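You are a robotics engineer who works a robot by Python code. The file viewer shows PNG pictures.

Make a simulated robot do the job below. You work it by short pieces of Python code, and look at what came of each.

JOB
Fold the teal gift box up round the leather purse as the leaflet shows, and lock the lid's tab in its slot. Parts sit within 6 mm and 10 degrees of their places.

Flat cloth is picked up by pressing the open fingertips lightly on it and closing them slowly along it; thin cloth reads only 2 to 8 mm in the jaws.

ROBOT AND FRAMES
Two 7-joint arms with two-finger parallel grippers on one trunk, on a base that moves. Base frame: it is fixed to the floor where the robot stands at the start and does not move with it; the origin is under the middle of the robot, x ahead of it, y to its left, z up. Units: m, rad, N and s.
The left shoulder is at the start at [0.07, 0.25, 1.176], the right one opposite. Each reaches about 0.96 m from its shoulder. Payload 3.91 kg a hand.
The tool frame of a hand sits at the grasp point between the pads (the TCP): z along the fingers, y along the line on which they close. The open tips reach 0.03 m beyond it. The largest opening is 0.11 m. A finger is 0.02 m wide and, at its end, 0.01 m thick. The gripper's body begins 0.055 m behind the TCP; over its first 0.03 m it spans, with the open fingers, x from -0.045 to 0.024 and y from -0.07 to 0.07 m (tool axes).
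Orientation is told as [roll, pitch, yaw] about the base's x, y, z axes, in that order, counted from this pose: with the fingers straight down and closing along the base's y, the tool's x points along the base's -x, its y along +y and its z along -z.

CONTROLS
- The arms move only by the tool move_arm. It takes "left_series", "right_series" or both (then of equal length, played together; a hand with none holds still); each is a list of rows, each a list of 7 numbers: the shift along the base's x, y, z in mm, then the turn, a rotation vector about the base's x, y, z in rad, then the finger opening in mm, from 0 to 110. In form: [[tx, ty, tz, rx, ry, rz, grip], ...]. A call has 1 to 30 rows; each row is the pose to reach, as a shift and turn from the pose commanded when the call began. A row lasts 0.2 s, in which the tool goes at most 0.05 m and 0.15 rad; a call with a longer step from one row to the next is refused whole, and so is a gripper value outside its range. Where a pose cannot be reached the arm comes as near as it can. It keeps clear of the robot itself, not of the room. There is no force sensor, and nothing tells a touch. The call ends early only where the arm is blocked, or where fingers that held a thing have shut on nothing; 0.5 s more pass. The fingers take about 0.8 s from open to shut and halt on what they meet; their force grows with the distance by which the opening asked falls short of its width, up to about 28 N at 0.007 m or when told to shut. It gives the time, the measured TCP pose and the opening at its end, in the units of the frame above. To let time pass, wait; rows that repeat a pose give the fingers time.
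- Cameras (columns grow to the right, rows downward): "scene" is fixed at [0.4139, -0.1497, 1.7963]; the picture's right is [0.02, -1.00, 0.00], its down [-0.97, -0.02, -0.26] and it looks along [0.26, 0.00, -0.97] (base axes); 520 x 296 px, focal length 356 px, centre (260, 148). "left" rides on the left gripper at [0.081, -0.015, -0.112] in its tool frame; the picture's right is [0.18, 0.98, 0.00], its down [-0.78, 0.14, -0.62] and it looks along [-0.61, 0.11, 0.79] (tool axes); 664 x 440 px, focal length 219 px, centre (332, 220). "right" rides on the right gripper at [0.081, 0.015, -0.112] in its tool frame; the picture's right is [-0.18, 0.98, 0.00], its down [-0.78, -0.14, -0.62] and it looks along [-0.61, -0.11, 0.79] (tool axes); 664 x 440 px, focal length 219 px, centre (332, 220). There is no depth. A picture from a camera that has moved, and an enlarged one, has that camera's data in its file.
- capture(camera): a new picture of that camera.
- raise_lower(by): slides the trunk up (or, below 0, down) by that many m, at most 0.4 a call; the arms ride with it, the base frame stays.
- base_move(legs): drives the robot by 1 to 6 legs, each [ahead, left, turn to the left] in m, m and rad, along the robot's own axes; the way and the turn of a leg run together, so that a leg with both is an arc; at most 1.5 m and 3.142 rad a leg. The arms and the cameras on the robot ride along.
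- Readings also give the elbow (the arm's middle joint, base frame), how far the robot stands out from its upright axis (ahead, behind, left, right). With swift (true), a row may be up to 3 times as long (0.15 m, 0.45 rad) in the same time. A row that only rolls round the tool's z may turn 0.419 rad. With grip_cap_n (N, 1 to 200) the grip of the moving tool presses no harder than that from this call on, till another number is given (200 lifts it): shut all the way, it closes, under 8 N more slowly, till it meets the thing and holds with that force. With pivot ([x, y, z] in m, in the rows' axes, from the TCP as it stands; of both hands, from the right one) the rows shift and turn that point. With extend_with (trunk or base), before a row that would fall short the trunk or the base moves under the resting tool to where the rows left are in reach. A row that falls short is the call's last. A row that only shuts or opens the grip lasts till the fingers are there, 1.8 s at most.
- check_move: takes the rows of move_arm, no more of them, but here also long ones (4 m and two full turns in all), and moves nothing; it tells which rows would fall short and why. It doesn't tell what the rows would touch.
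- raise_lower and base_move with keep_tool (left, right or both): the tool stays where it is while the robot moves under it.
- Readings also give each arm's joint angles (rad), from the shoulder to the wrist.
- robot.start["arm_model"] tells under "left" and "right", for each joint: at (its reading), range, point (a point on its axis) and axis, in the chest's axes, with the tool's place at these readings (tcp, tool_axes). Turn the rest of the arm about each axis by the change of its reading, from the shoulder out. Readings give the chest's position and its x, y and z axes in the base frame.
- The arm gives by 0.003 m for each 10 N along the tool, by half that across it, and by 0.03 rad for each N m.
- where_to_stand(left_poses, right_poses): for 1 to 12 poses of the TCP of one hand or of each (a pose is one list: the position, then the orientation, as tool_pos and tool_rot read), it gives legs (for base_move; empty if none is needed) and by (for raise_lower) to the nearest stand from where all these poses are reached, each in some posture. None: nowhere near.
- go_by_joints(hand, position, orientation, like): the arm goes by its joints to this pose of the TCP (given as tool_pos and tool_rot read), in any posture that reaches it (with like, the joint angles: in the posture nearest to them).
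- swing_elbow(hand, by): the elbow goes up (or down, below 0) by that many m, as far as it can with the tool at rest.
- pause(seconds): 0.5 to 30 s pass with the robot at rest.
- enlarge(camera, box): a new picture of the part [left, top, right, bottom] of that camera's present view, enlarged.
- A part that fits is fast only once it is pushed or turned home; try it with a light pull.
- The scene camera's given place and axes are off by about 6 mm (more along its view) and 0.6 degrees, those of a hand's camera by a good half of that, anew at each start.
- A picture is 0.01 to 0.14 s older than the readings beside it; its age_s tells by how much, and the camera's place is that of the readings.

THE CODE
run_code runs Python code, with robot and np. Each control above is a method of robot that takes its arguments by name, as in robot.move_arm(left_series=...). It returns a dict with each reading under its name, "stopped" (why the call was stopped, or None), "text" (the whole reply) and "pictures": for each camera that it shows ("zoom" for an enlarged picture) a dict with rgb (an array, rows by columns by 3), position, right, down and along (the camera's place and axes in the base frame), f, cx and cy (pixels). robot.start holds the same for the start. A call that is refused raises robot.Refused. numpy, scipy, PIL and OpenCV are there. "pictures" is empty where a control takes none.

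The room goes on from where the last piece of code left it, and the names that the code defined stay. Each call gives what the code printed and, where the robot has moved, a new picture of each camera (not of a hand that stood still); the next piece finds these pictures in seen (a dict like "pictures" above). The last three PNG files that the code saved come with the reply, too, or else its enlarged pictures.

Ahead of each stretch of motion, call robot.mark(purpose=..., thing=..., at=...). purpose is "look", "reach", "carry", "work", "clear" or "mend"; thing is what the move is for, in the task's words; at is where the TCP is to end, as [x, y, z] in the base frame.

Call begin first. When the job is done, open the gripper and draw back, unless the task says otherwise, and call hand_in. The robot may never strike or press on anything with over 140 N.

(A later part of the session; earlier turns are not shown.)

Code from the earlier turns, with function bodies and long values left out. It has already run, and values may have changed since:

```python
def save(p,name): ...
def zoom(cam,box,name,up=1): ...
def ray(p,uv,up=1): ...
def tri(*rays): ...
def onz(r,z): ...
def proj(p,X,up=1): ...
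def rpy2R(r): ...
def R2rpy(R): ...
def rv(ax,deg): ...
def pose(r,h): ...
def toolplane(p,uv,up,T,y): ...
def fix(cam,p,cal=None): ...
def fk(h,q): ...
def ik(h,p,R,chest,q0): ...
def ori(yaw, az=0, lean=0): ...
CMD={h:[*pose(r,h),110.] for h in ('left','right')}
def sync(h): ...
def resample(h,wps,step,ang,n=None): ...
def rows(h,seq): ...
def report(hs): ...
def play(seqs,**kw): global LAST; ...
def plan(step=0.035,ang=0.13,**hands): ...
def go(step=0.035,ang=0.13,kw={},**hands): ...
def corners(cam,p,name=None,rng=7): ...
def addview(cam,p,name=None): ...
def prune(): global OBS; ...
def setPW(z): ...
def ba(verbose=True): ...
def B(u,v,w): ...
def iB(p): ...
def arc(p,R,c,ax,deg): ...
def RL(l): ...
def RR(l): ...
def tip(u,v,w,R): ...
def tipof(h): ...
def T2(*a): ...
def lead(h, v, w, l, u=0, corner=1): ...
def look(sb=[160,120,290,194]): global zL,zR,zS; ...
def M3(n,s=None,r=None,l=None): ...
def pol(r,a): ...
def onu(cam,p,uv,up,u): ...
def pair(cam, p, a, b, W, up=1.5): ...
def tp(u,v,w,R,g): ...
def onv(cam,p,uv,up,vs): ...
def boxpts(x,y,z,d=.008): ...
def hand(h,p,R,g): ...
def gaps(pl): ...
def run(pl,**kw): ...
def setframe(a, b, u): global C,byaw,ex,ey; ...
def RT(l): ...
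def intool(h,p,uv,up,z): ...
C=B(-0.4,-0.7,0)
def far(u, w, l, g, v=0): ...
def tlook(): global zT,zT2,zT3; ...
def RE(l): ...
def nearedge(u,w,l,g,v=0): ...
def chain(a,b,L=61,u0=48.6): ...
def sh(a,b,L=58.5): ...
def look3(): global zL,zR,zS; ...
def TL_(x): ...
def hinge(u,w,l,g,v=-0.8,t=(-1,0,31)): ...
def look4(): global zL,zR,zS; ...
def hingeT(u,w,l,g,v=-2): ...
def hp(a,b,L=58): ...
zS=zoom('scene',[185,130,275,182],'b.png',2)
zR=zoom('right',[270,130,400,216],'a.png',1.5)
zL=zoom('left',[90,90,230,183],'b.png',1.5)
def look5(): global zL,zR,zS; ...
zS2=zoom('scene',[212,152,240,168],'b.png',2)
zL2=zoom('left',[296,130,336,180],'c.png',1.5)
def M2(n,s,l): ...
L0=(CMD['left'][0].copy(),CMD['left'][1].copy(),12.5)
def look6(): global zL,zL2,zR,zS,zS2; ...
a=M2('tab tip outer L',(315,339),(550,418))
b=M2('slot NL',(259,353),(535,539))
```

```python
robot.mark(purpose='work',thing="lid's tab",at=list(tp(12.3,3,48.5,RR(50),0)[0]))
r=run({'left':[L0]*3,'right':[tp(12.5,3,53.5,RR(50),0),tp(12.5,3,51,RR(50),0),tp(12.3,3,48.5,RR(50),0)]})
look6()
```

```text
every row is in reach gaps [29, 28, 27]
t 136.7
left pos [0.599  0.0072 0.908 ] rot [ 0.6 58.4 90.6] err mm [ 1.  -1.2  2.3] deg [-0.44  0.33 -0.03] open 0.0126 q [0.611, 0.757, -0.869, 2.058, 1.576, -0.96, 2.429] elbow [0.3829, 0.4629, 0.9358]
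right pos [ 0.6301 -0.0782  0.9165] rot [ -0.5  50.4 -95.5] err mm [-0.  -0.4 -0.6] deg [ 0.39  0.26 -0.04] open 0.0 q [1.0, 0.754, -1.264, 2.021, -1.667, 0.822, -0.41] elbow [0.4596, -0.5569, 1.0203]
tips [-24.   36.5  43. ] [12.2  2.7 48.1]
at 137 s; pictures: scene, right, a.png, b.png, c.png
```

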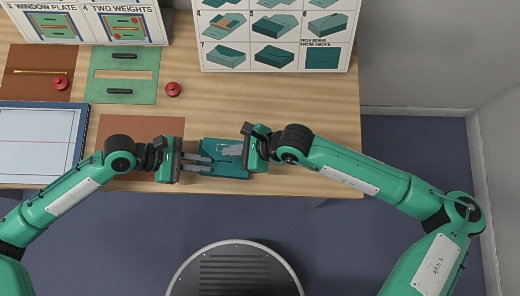

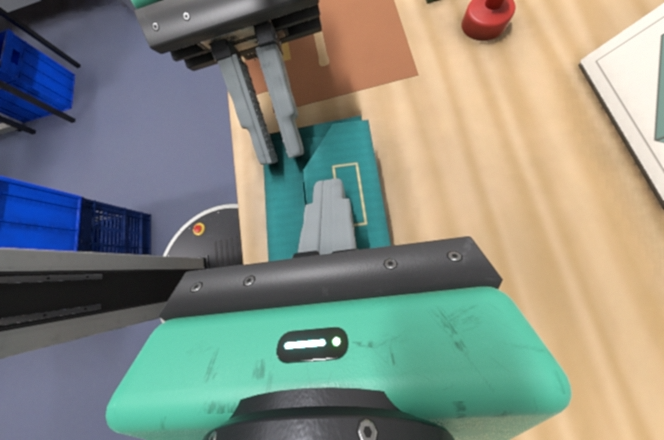

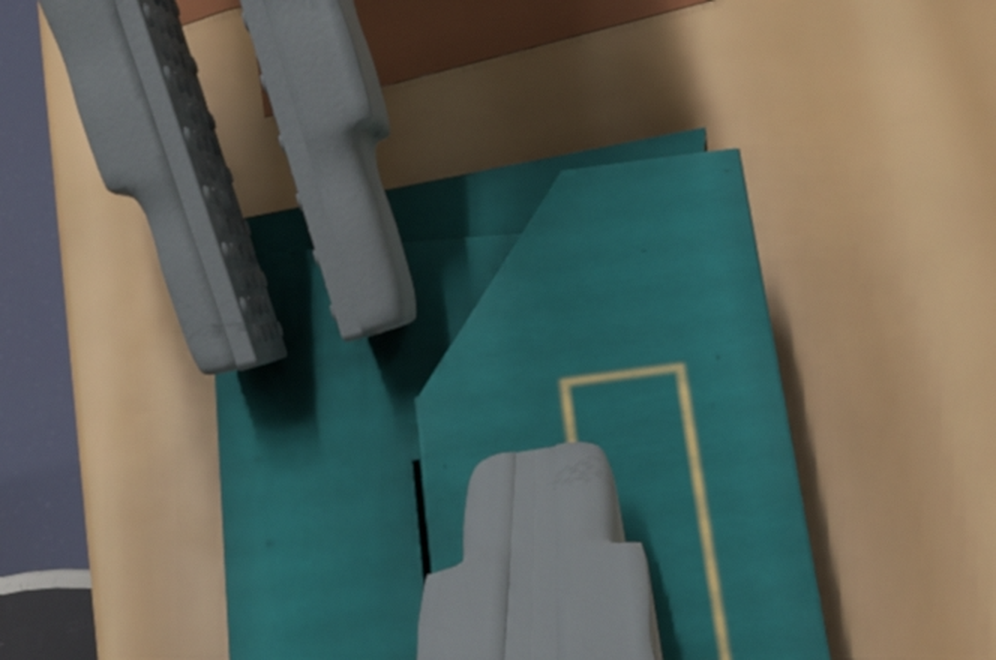

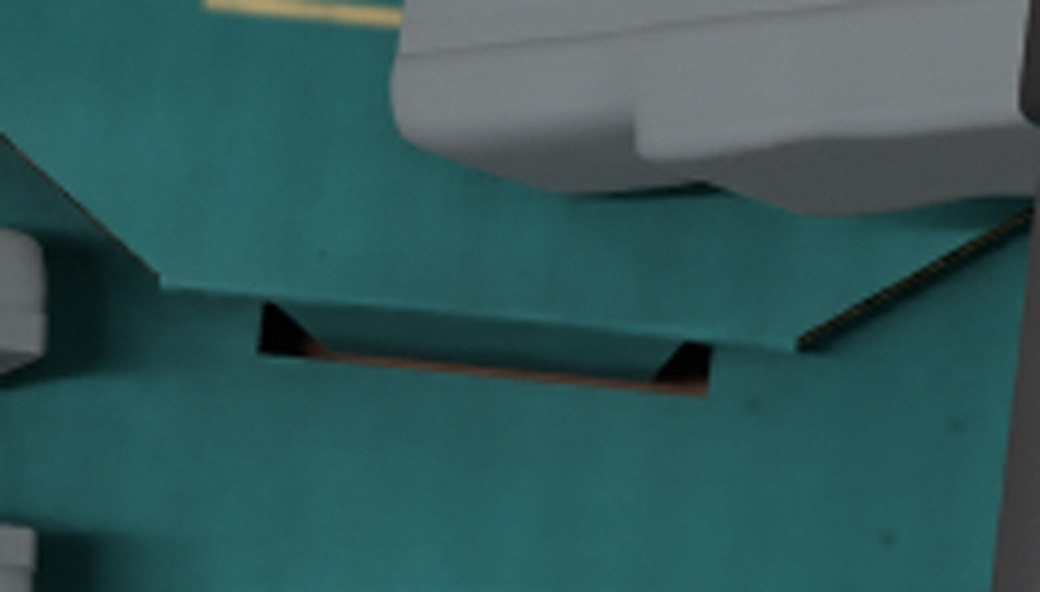

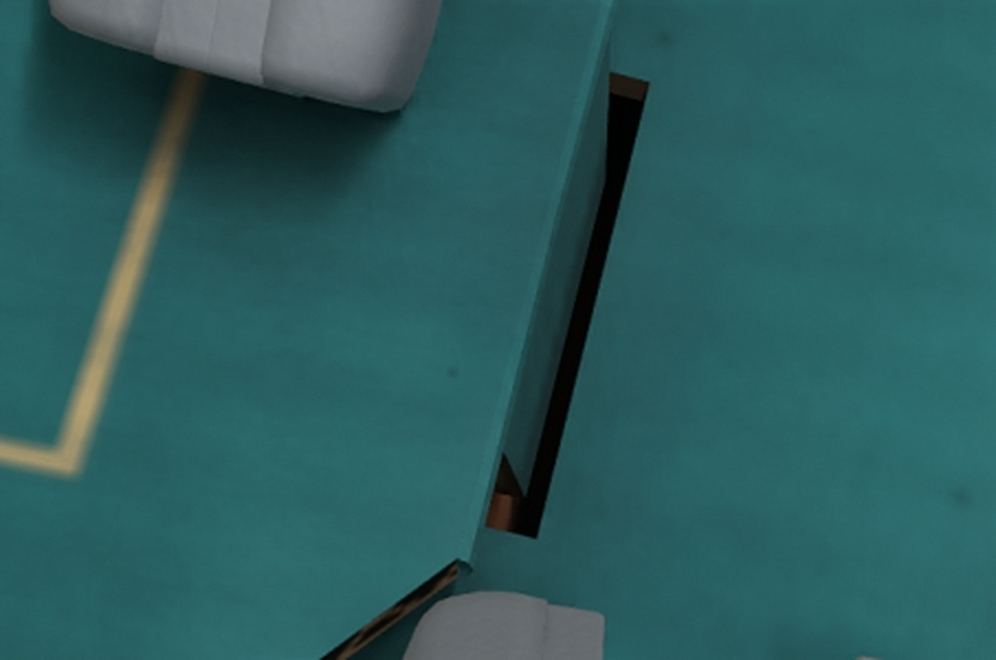

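```python
M2('lid corner L',(158,276),(458,560))
robot.mark(purpose='work',thing="lid's tab",at=list(tp(11.8,3,41.5,RR(50),0)[0]))
r=run({'left':[L0]*4,'right':[tp(12.2,3,46.3,RR(50),0),tp(12,3,44.3,RR(50),0),tp(11.8,3,42.7,RR(50),0),tp(11.8,3,41.5,RR(50),0)]})
look6()
```

```text
lid corner L [-9.4 25.9 44.8] [0.6, 0.6]
every row is in reach gaps [27, 26, 26, 26]
t 137.7
left pos [0.5988 0.0073 0.908 ] rot [ 0.6 58.4 90.6] err mm [ 0.8 -1.1  2.3] deg [-0.44  0.3   0.01] open 0.0126 q [0.611, 0.757, -0.869, 2.058, 1.576, -0.96, 2.429] elbow [0.3829, 0.4629, 0.9358]
right pos [ 0.6291 -0.0777  0.9131] rot [ -0.1  50.6 -95.1] err mm [-0.5  0.1  3. ] deg [ 0.59 -0.02 -0.01] open 0.0 q [0.991, 0.754, -1.265, 2.018, -1.672, 0.812, -0.417] elbow [0.4591, -0.5598, 1.0123]
tips [-24.2  36.6  43. ] [11.3  3.2 44.8]
at 138 s; pictures: scene, right, a.png, b.png, c.png
```

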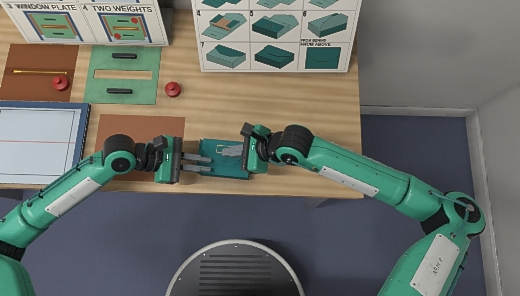

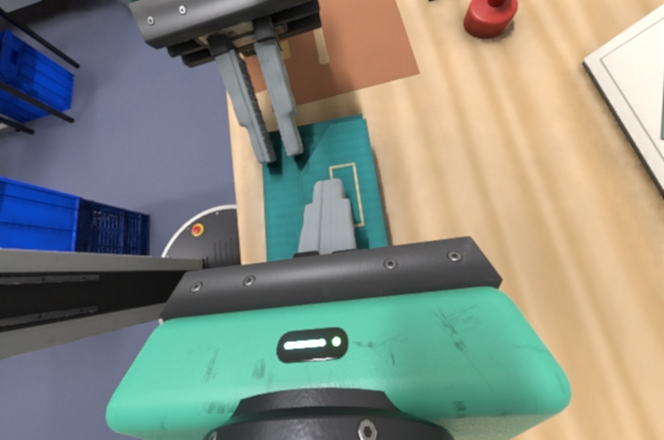

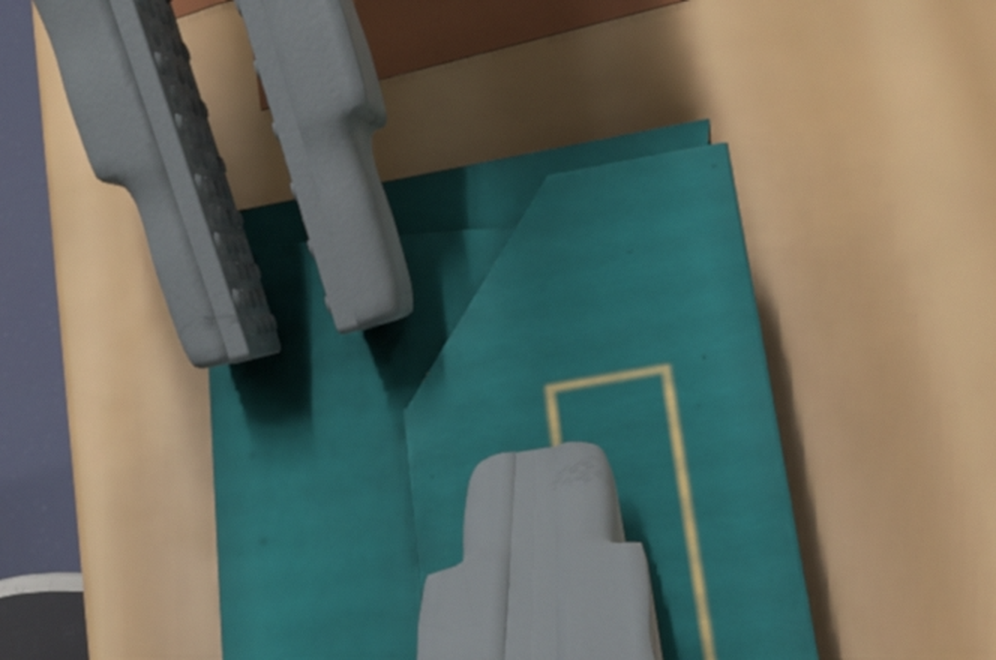

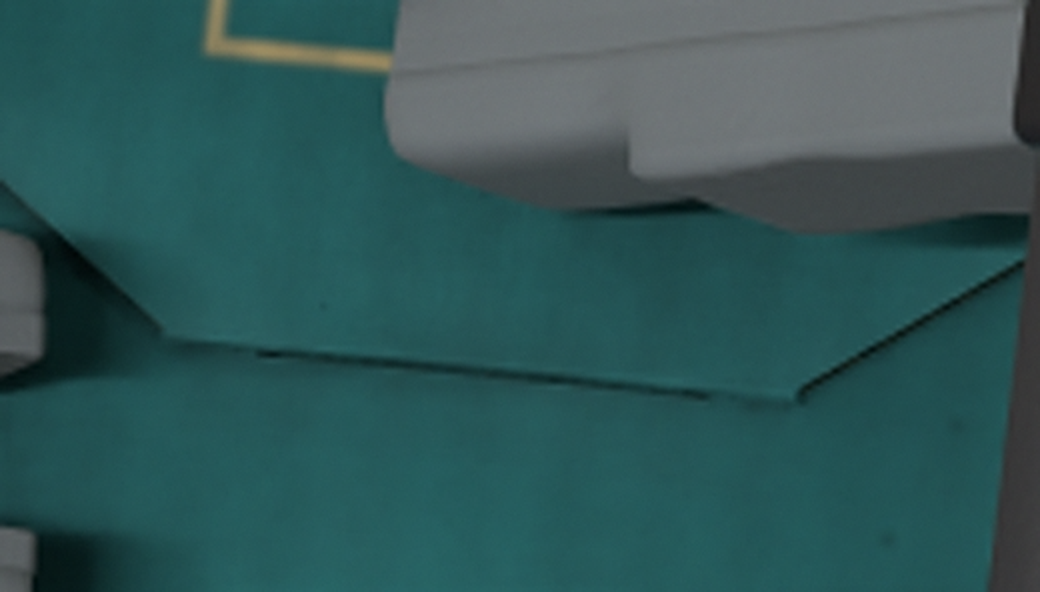

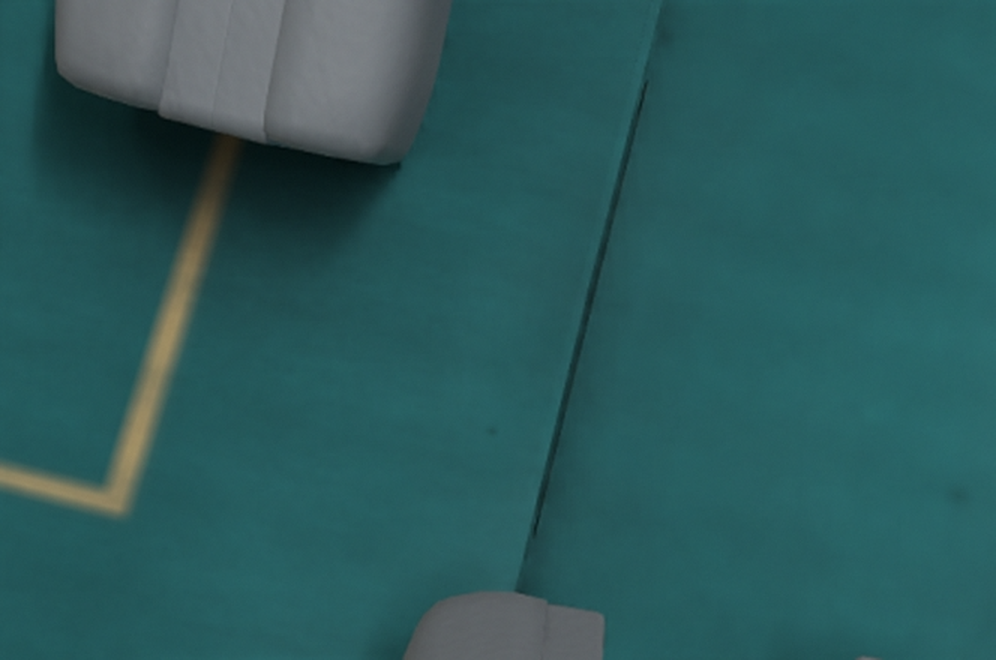

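```python
robot.mark(purpose='work',thing="lid's tab",at=list(tp(11.8,3,49.5,RR(50),0)[0]))
r=run({'left':[L0]*2,'right':[tp(11.8,3,45.5,RR(50),0),tp(11.8,3,49.5,RR(50),0)]})
look6()
```

```text
every row is in reach gaps [26, 27]
t 138.5
left pos [0.5991 0.0072 0.908 ] rot [ 0.6 58.4 90.6] err mm [ 1.1 -1.2  2.3] deg [-0.44  0.33 -0.03] open 0.0126 q [0.611, 0.756, -0.869, 2.058, 1.576, -0.96, 2.429] elbow [0.3829, 0.4629, 0.9358]
right pos [ 0.6294 -0.0782  0.9178] rot [ -0.3  50.3 -95.3] err mm [-0.2 -0.4 -0.3] deg [ 0.32  0.19 -0.02] open 0.0 q [1.0, 0.754, -1.262, 2.025, -1.67, 0.824, -0.403] elbow [0.4581, -0.5595, 1.017]
tips [-23.9  36.5  43. ] [11.6  2.7 49.3]
at 138 s; pictures: scene, right, a.png, b.png, c.png
```

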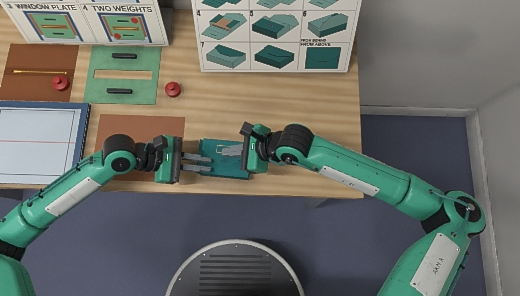

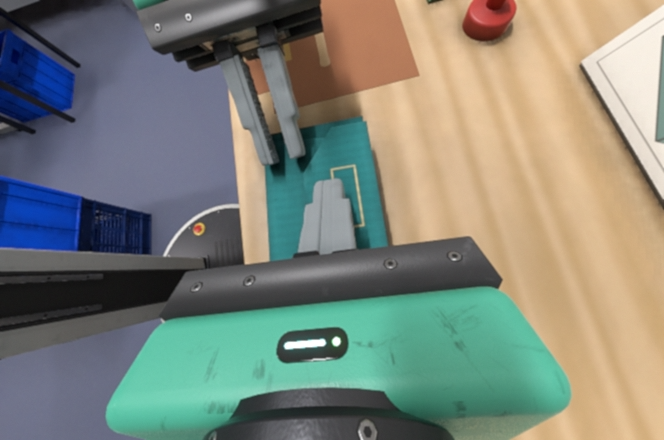

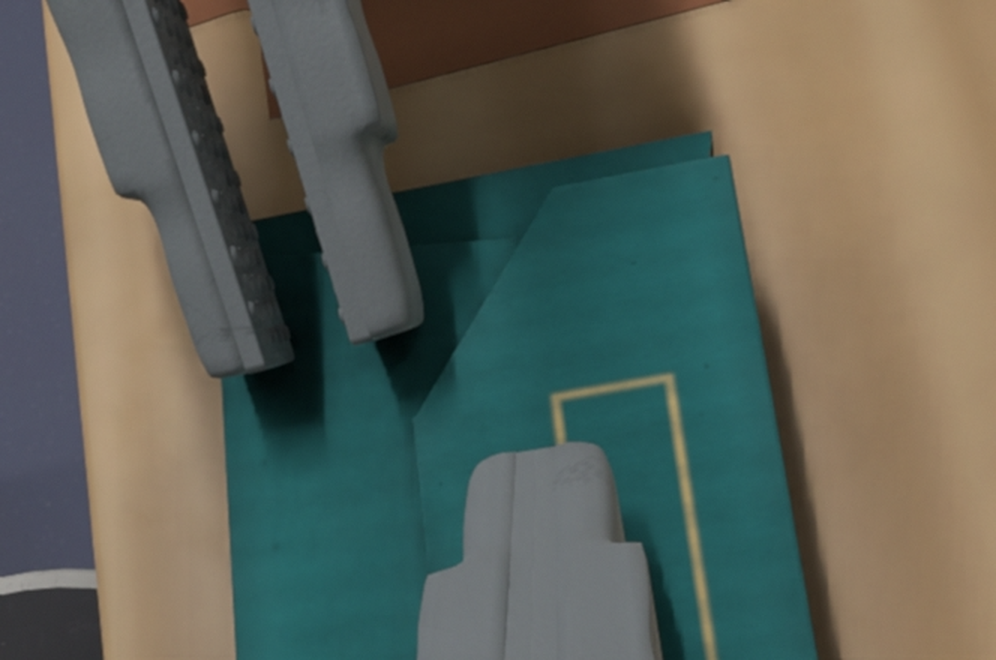

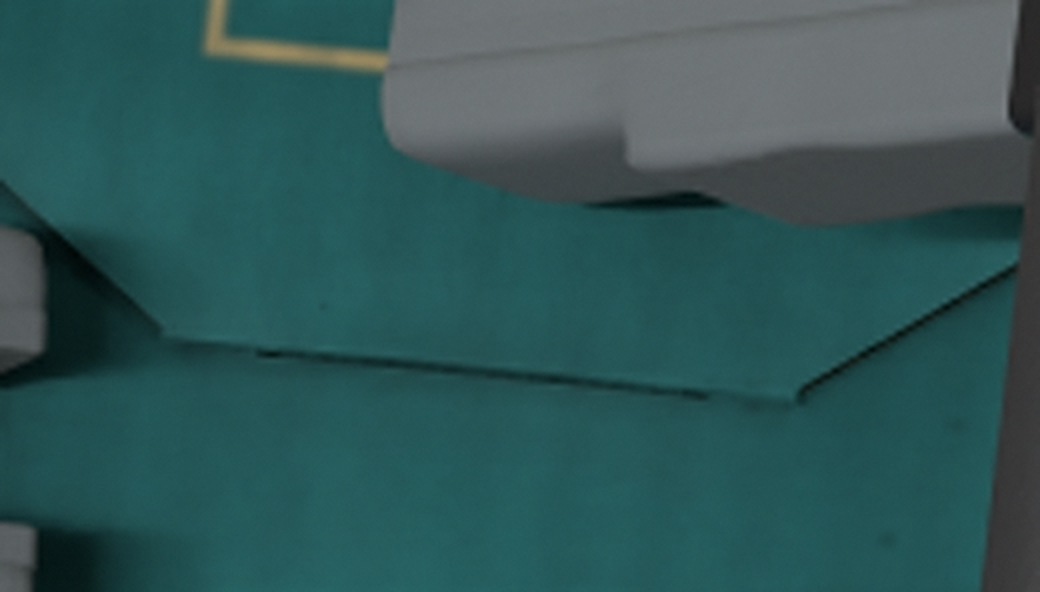

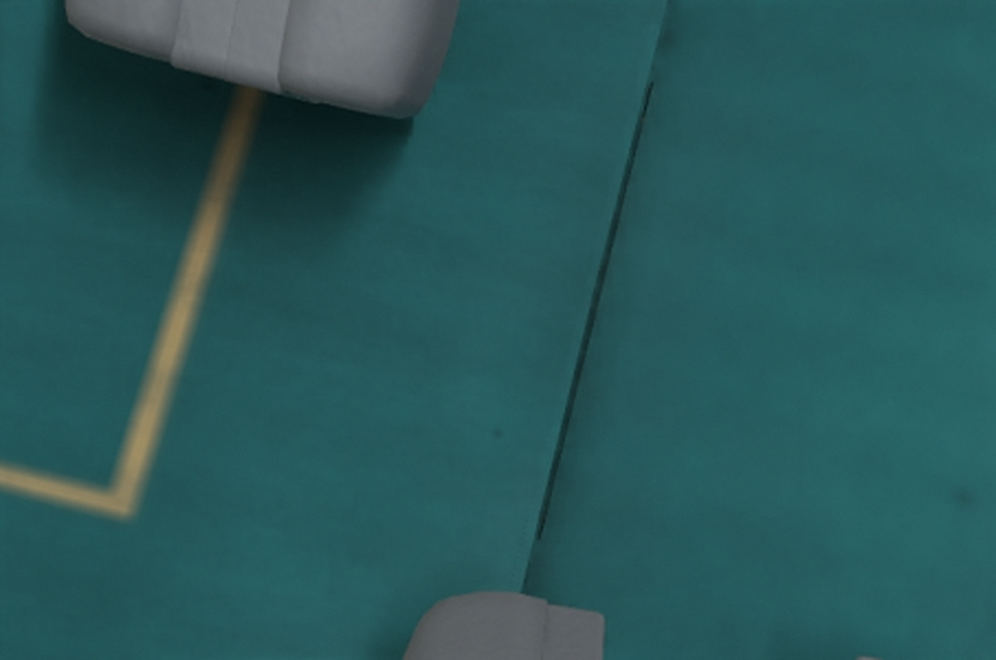

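```python
g=12.5
robot.mark(purpose='reach',thing="gift box's left side wall",at=list(tp(0,90,42,RL(58),g)[0]))
pl={'left':[tp(-25,38.5,45,RL(58),g),tp(-22,46,51,RL(58),g),tp(-14,63,53,RL(58),g),tp(-5,80,49,RL(58),g),tp(0,90,42,RL(58),g)]}
pl['right']=[tp(11.8,3,49.5,RR(50),0)]
r=run(pl)
def look7():
    global zR,zL,zS
    zR=zoom('right',[220,90,420,222],'a.png',1.5);zL=zoom('left',[220,70,440,216],'c.png',1.5);zS=zoom('scene',[185,130,275,182],'b.png',2)
look7()
```

```text
every row is in reach gaps [26, 32, 48, 65, 75]
t 140.0
left pos [0.6309 0.0577 0.9094] rot [ 0.6 58.2 85.5] err mm [ 1.1 -0.5  2.2] deg [-0.13  0.35  0.01] open 0.0126 q [0.635, 0.796, -0.806, 1.925, 1.787, -1.093, 2.187] elbow [0.3844, 0.4781, 0.9509]
right pos [ 0.6297 -0.0782  0.9177] rot [ -0.3  50.3 -95.3] err mm [ 0.1 -0.4 -0.4] deg [ 0.32  0.19 -0.02] open 0.0 q [1.0, 0.754, -1.262, 2.025, -1.672, 0.824, -0.403] elbow [0.4581, -0.5595, 1.017]
tips [ 1.  89.6 44.3] [11.9  2.7 49.2]
at 140 s; pictures: scene, left, a.png, c.png, b.png
```

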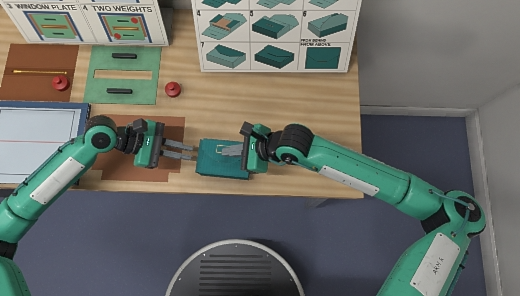

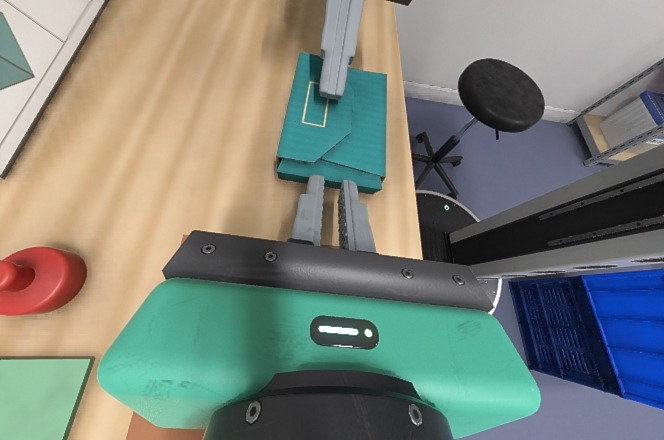

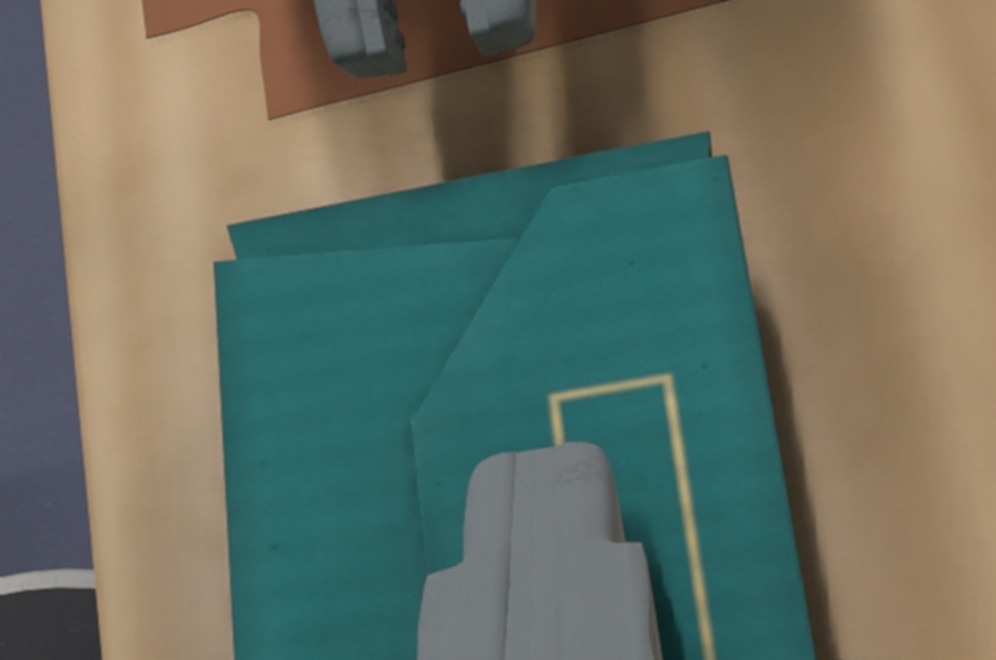

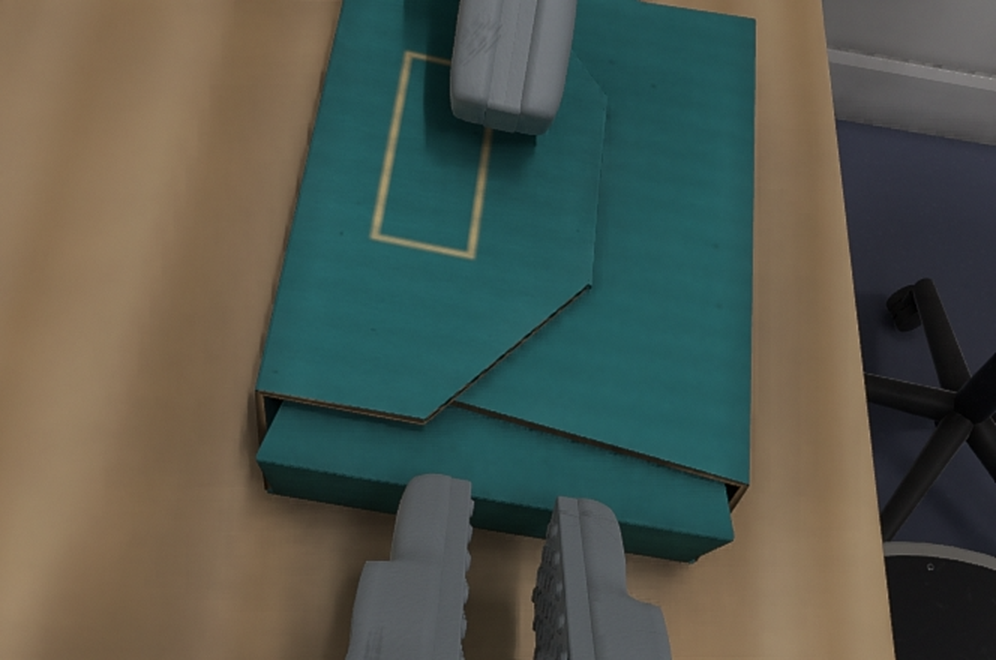

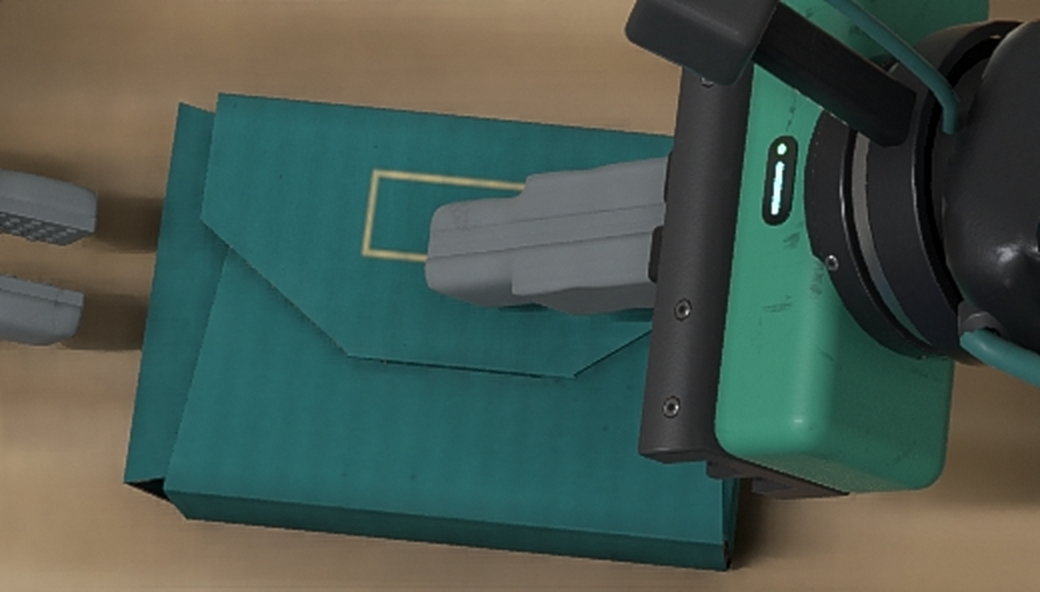

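```python
M3('Lwall top front',(124,482),(227,226),(733,539))
M3('Lwall top back',(179,102),(709,131),(256,460))
M3('panel FL',(165,490),(214,263),(749,485))
M3('lid BL',(218,93),(728,156),(256,391))
M3('panel FR',(724,540),None,(755,18))
for uv in [(696,561),(267,492)]: print('Lwall bottom',iB(onz(ray(fix('left',zL),uv,1.5),C[2]+.0015)))
for uv in [(186,518),(727,571)]: print('front bottom',iB(onz(ray(fix('scene',zS),uv,2),C[2]+.0015)))
z1=zoom('scene',[238,168,260,181],'b.png',2)
z2=zoom('right',[230,200,420,270],'a.png',1.5)
```

```text
Lwall top front [-43.7  73.1  31.5] [1.5, 1.8, 1.0]
Lwall top back [45.4 73.3 32.2] [0.8, 1.6, 1.0]
panel FL [-45.1  63.2  35.2] [1.5, 2.1, 1.0]
lid BL [46.9 63.4 38.4] [0.9, 1.8, 1.2]
panel FR [-45.2 -63.9  35.6] [0.1, 0.1]
Lwall bottom [-47.   61.1   1.5]
Lwall bottom [46.5 61.8  1.5]
front bottom [-47.1  63.7   1.5]
front bottom [-46.5 -63.7   1.5]
at 140 s; pictures: b.png, a.png
```

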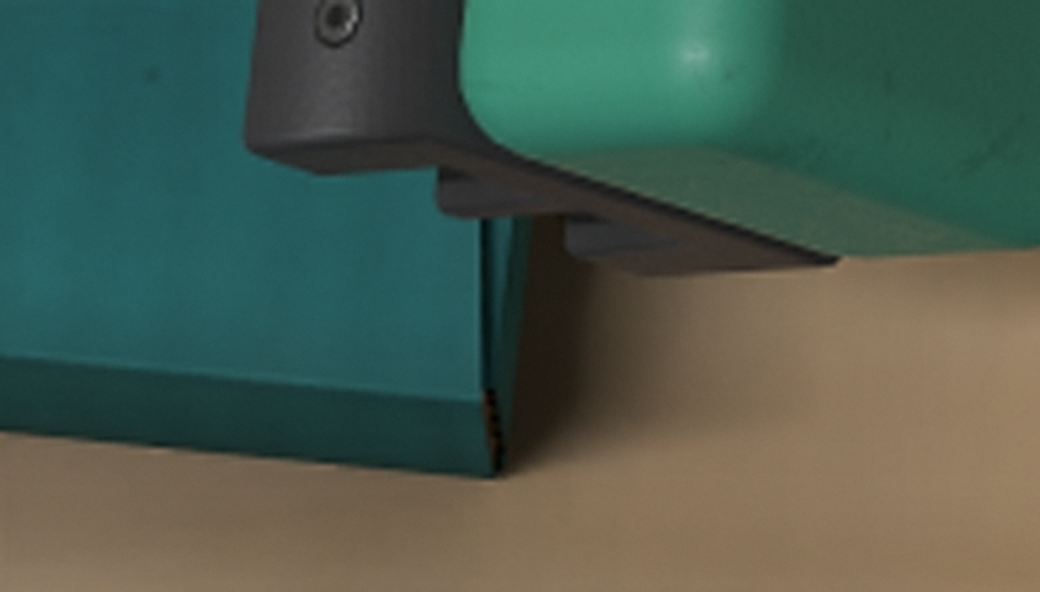

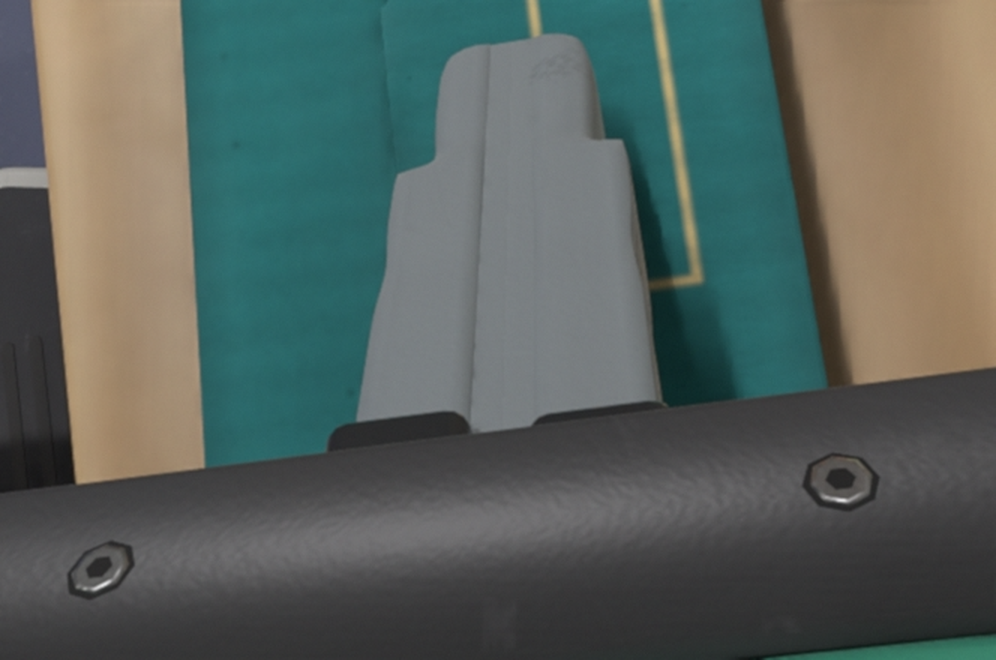

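```python
def ld(v,w,l=58): p,R,_=lead('left',v,w,l,0,1);return (p,R,g)
robot.mark(purpose='work',thing="gift box's left side wall",at=list(ld(55,22)[0]))
RH=tp(11.8,3,42.7,RR(50),0)
pl={'left':[ld(85,39),ld(82,28),ld(77,23.5),ld(71,23),ld(66,23),ld(62,22.7),ld(58,22.3),ld(55,22)],
    'right':[tp(11.8,3,46,RR(50),0),tp(11.8,3,44,RR(50),0),RH]}
r=run(pl)
look7()
```

```text
every row is in reach gaps [76, 76, 72, 67, 62, 59, 56, 53]
t 141.9
left pos [0.6278 0.029  0.8807] rot [ 0.5 58.  85.5] err mm [0.6 0.4 2. ] deg [0.04 0.27 0.11] open 0.0126 q [0.616, 0.731, -0.853, 1.901, 1.712, -1.052, 2.192] elbow [0.3836, 0.4546, 0.9335]
right pos [ 0.6291 -0.0783  0.9122] rot [ -0.1  50.6 -95.2] err mm [-0.5 -0.5  0.9] deg [ 0.6   0.02 -0.02] open 0.0 q [0.991, 0.754, -1.264, 2.019, -1.674, 0.813, -0.415] elbow [0.4558, -0.5602, 1.0123]
tips [ 0.5 60.8 15.5] [11.3  2.6 43.9]
at 142 s; pictures: scene, right, left, a.png, c.png, b.png
```

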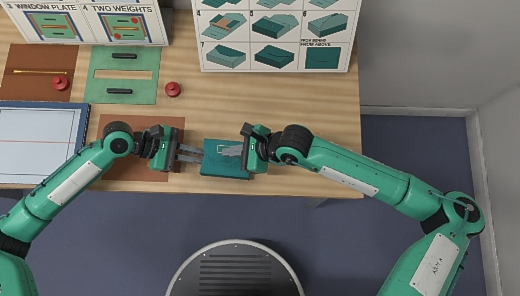

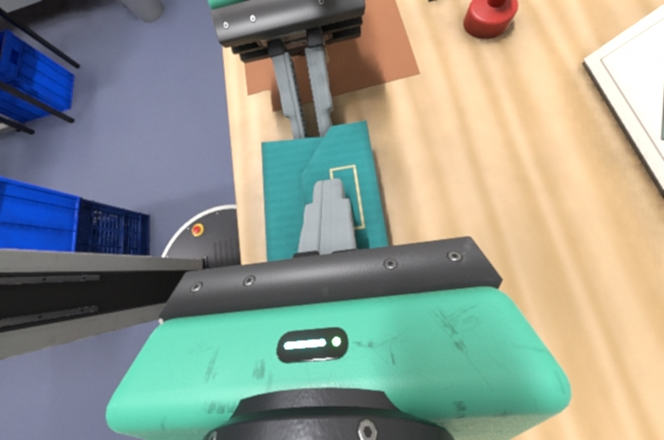

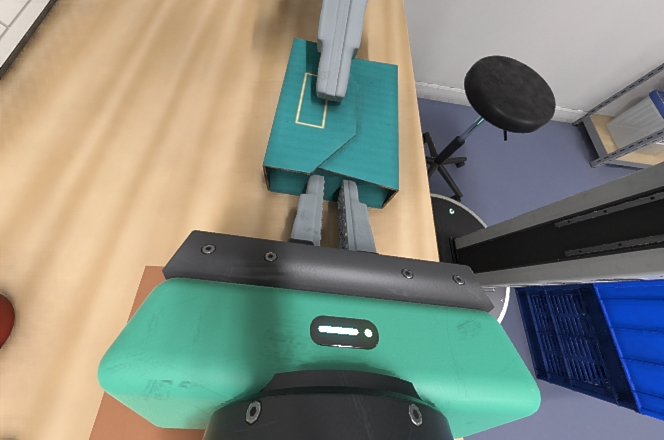

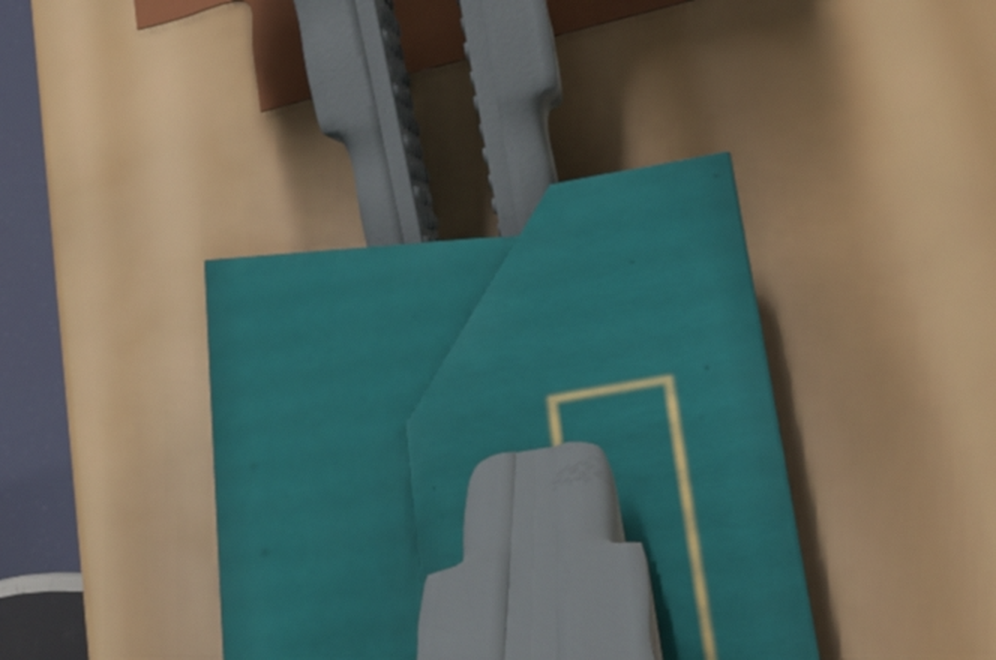

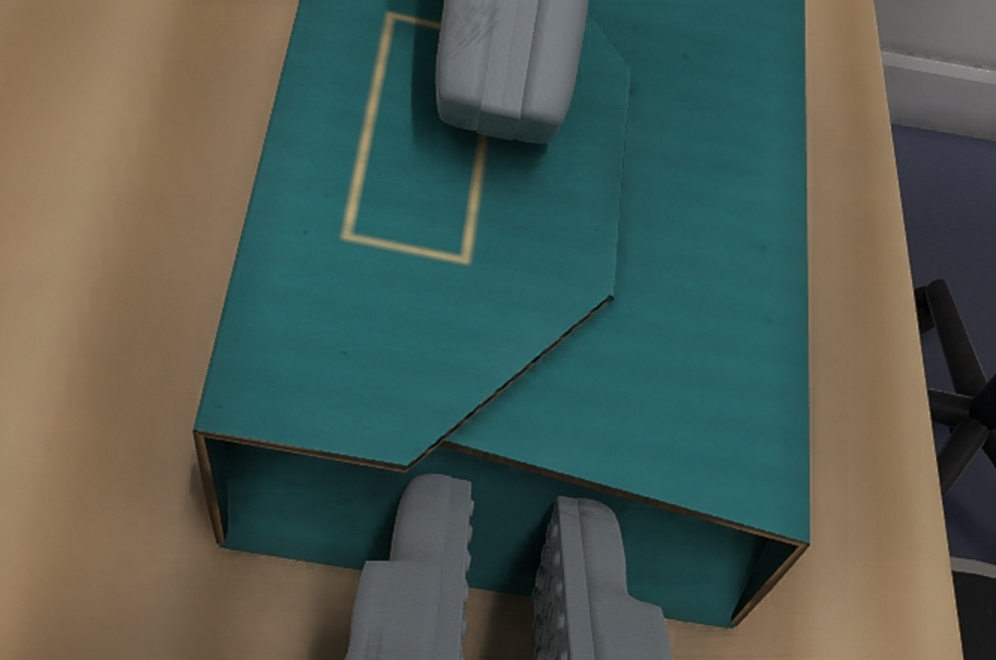

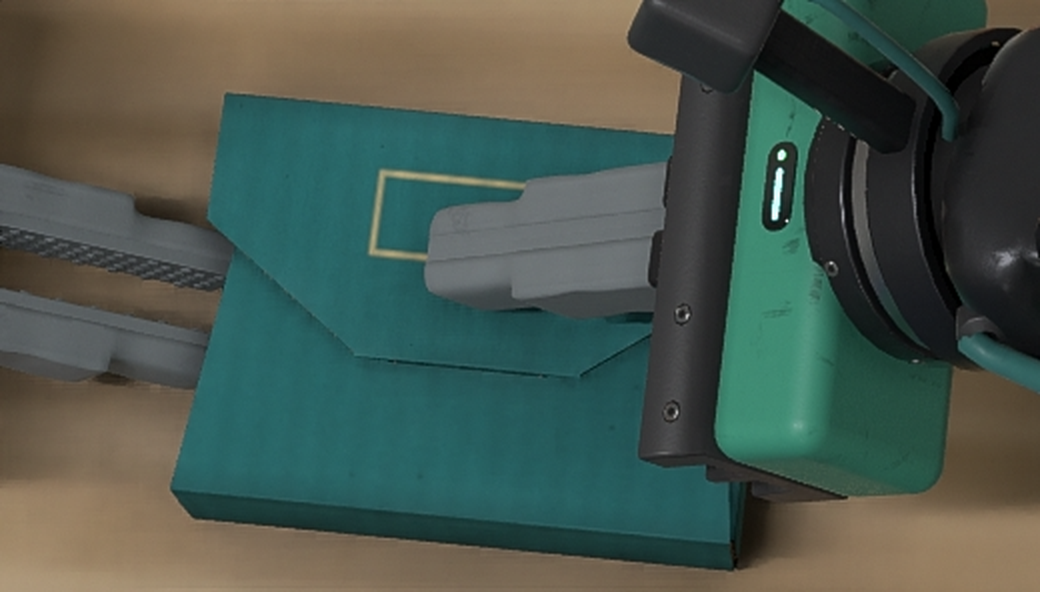

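```python
z1=zoom('left',[365,175,410,215],'c.png',1.5)
z2=zoom('left',[255,155,300,200],'a.png',1.5)
print(onu('left',zL,(731,622),1.5,-45),onu('left',zL,(760,542),1.5,-45))
print(onu('left',zL,(226,540),1.5,44.5),onu('left',zL,(226,445),1.5,44.5))
```

```text
[-45.   62.    3.2] [-45.   52.4  16.4]
[44.5 64.3  8.4] [44.5 56.  24.1]
at 142 s; pictures: c.png, a.png
```

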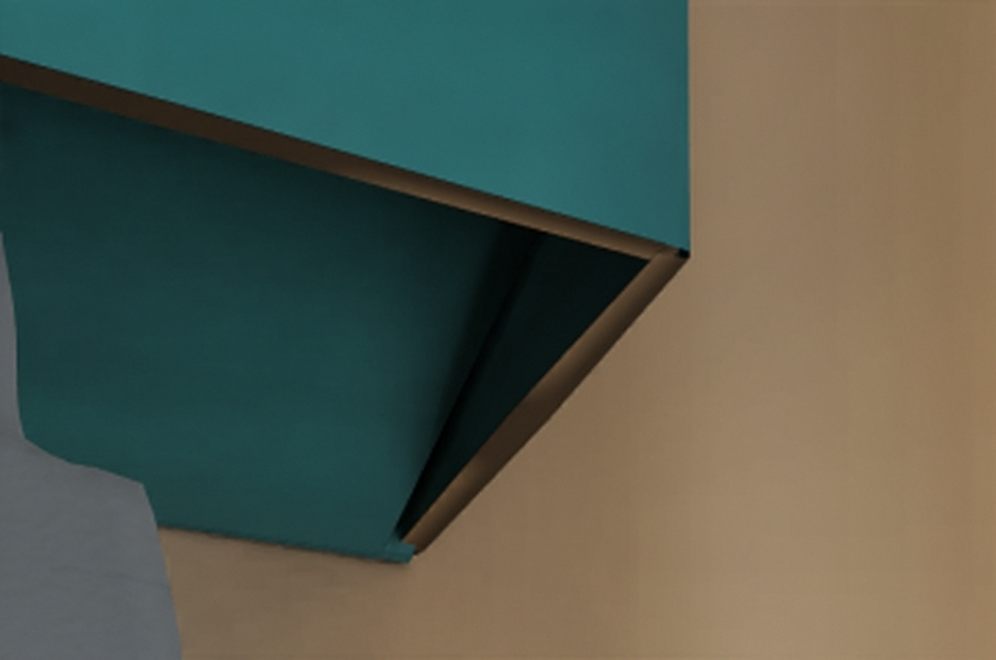

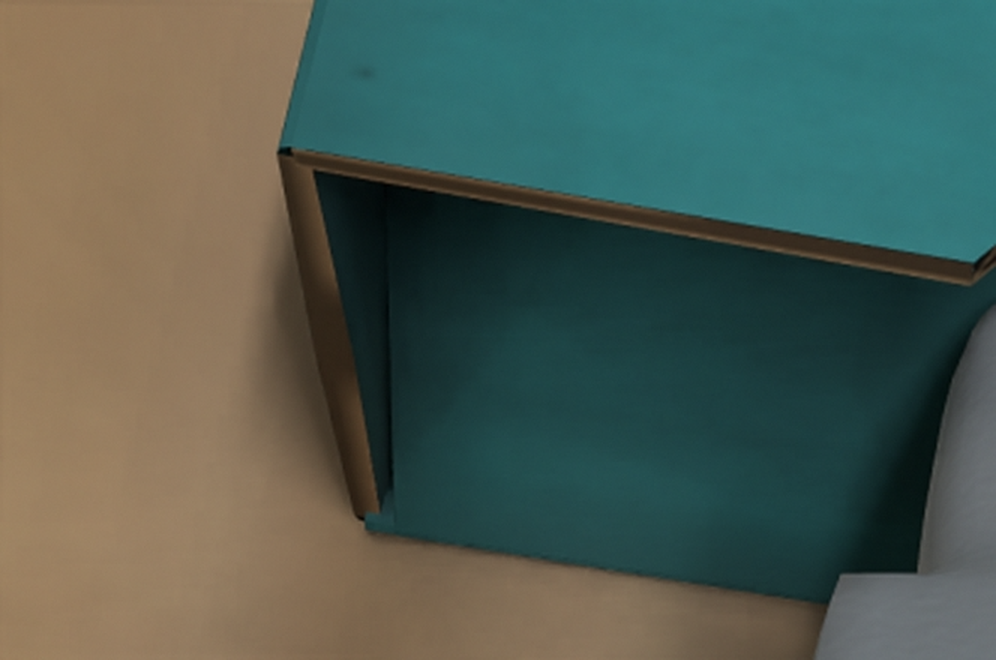

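```python
robot.mark(purpose='clear',thing="gift box",at=list(ld(82,28)[0]))
pl={'left':[ld(58,22),ld(61.5,22),ld(65,22),ld(69,22.5),ld(75,24.5),ld(82,28)],
    'right':[RH,RH,RH,RH,tp(11.8,3,45.5,RR(50),0),tp(11.8,2,51,RR(50),0)]}
r=run(pl)
look7()
```

```text
every row is in reach gaps [56, 59, 62, 65, 71, 79]
t 143.5
left pos [0.6299 0.0554 0.8852] rot [ 0.6 58.2 85.5] err mm [ 0.3 -0.1  0.5] deg [-0.19  0.32  0.12] open 0.0126 q [0.602, 0.782, -0.817, 1.901, 1.768, -1.075, 2.147] elbow [0.3768, 0.4679, 0.94]
right pos [ 0.6292 -0.0792  0.919 ] rot [ -0.3  50.2 -95.3] err mm [-0.3 -0.4 -0.6] deg [ 0.26  0.16 -0.  ] open 0.0 q [1.002, 0.756, -1.258, 2.026, -1.669, 0.827, -0.405] elbow [0.4588, -0.5601, 1.02]
tips [ 0.3 87.2 20.1] [11.4  1.6 50.5]
at 143 s; pictures: scene, right, left, a.png, c.png, b.png
```

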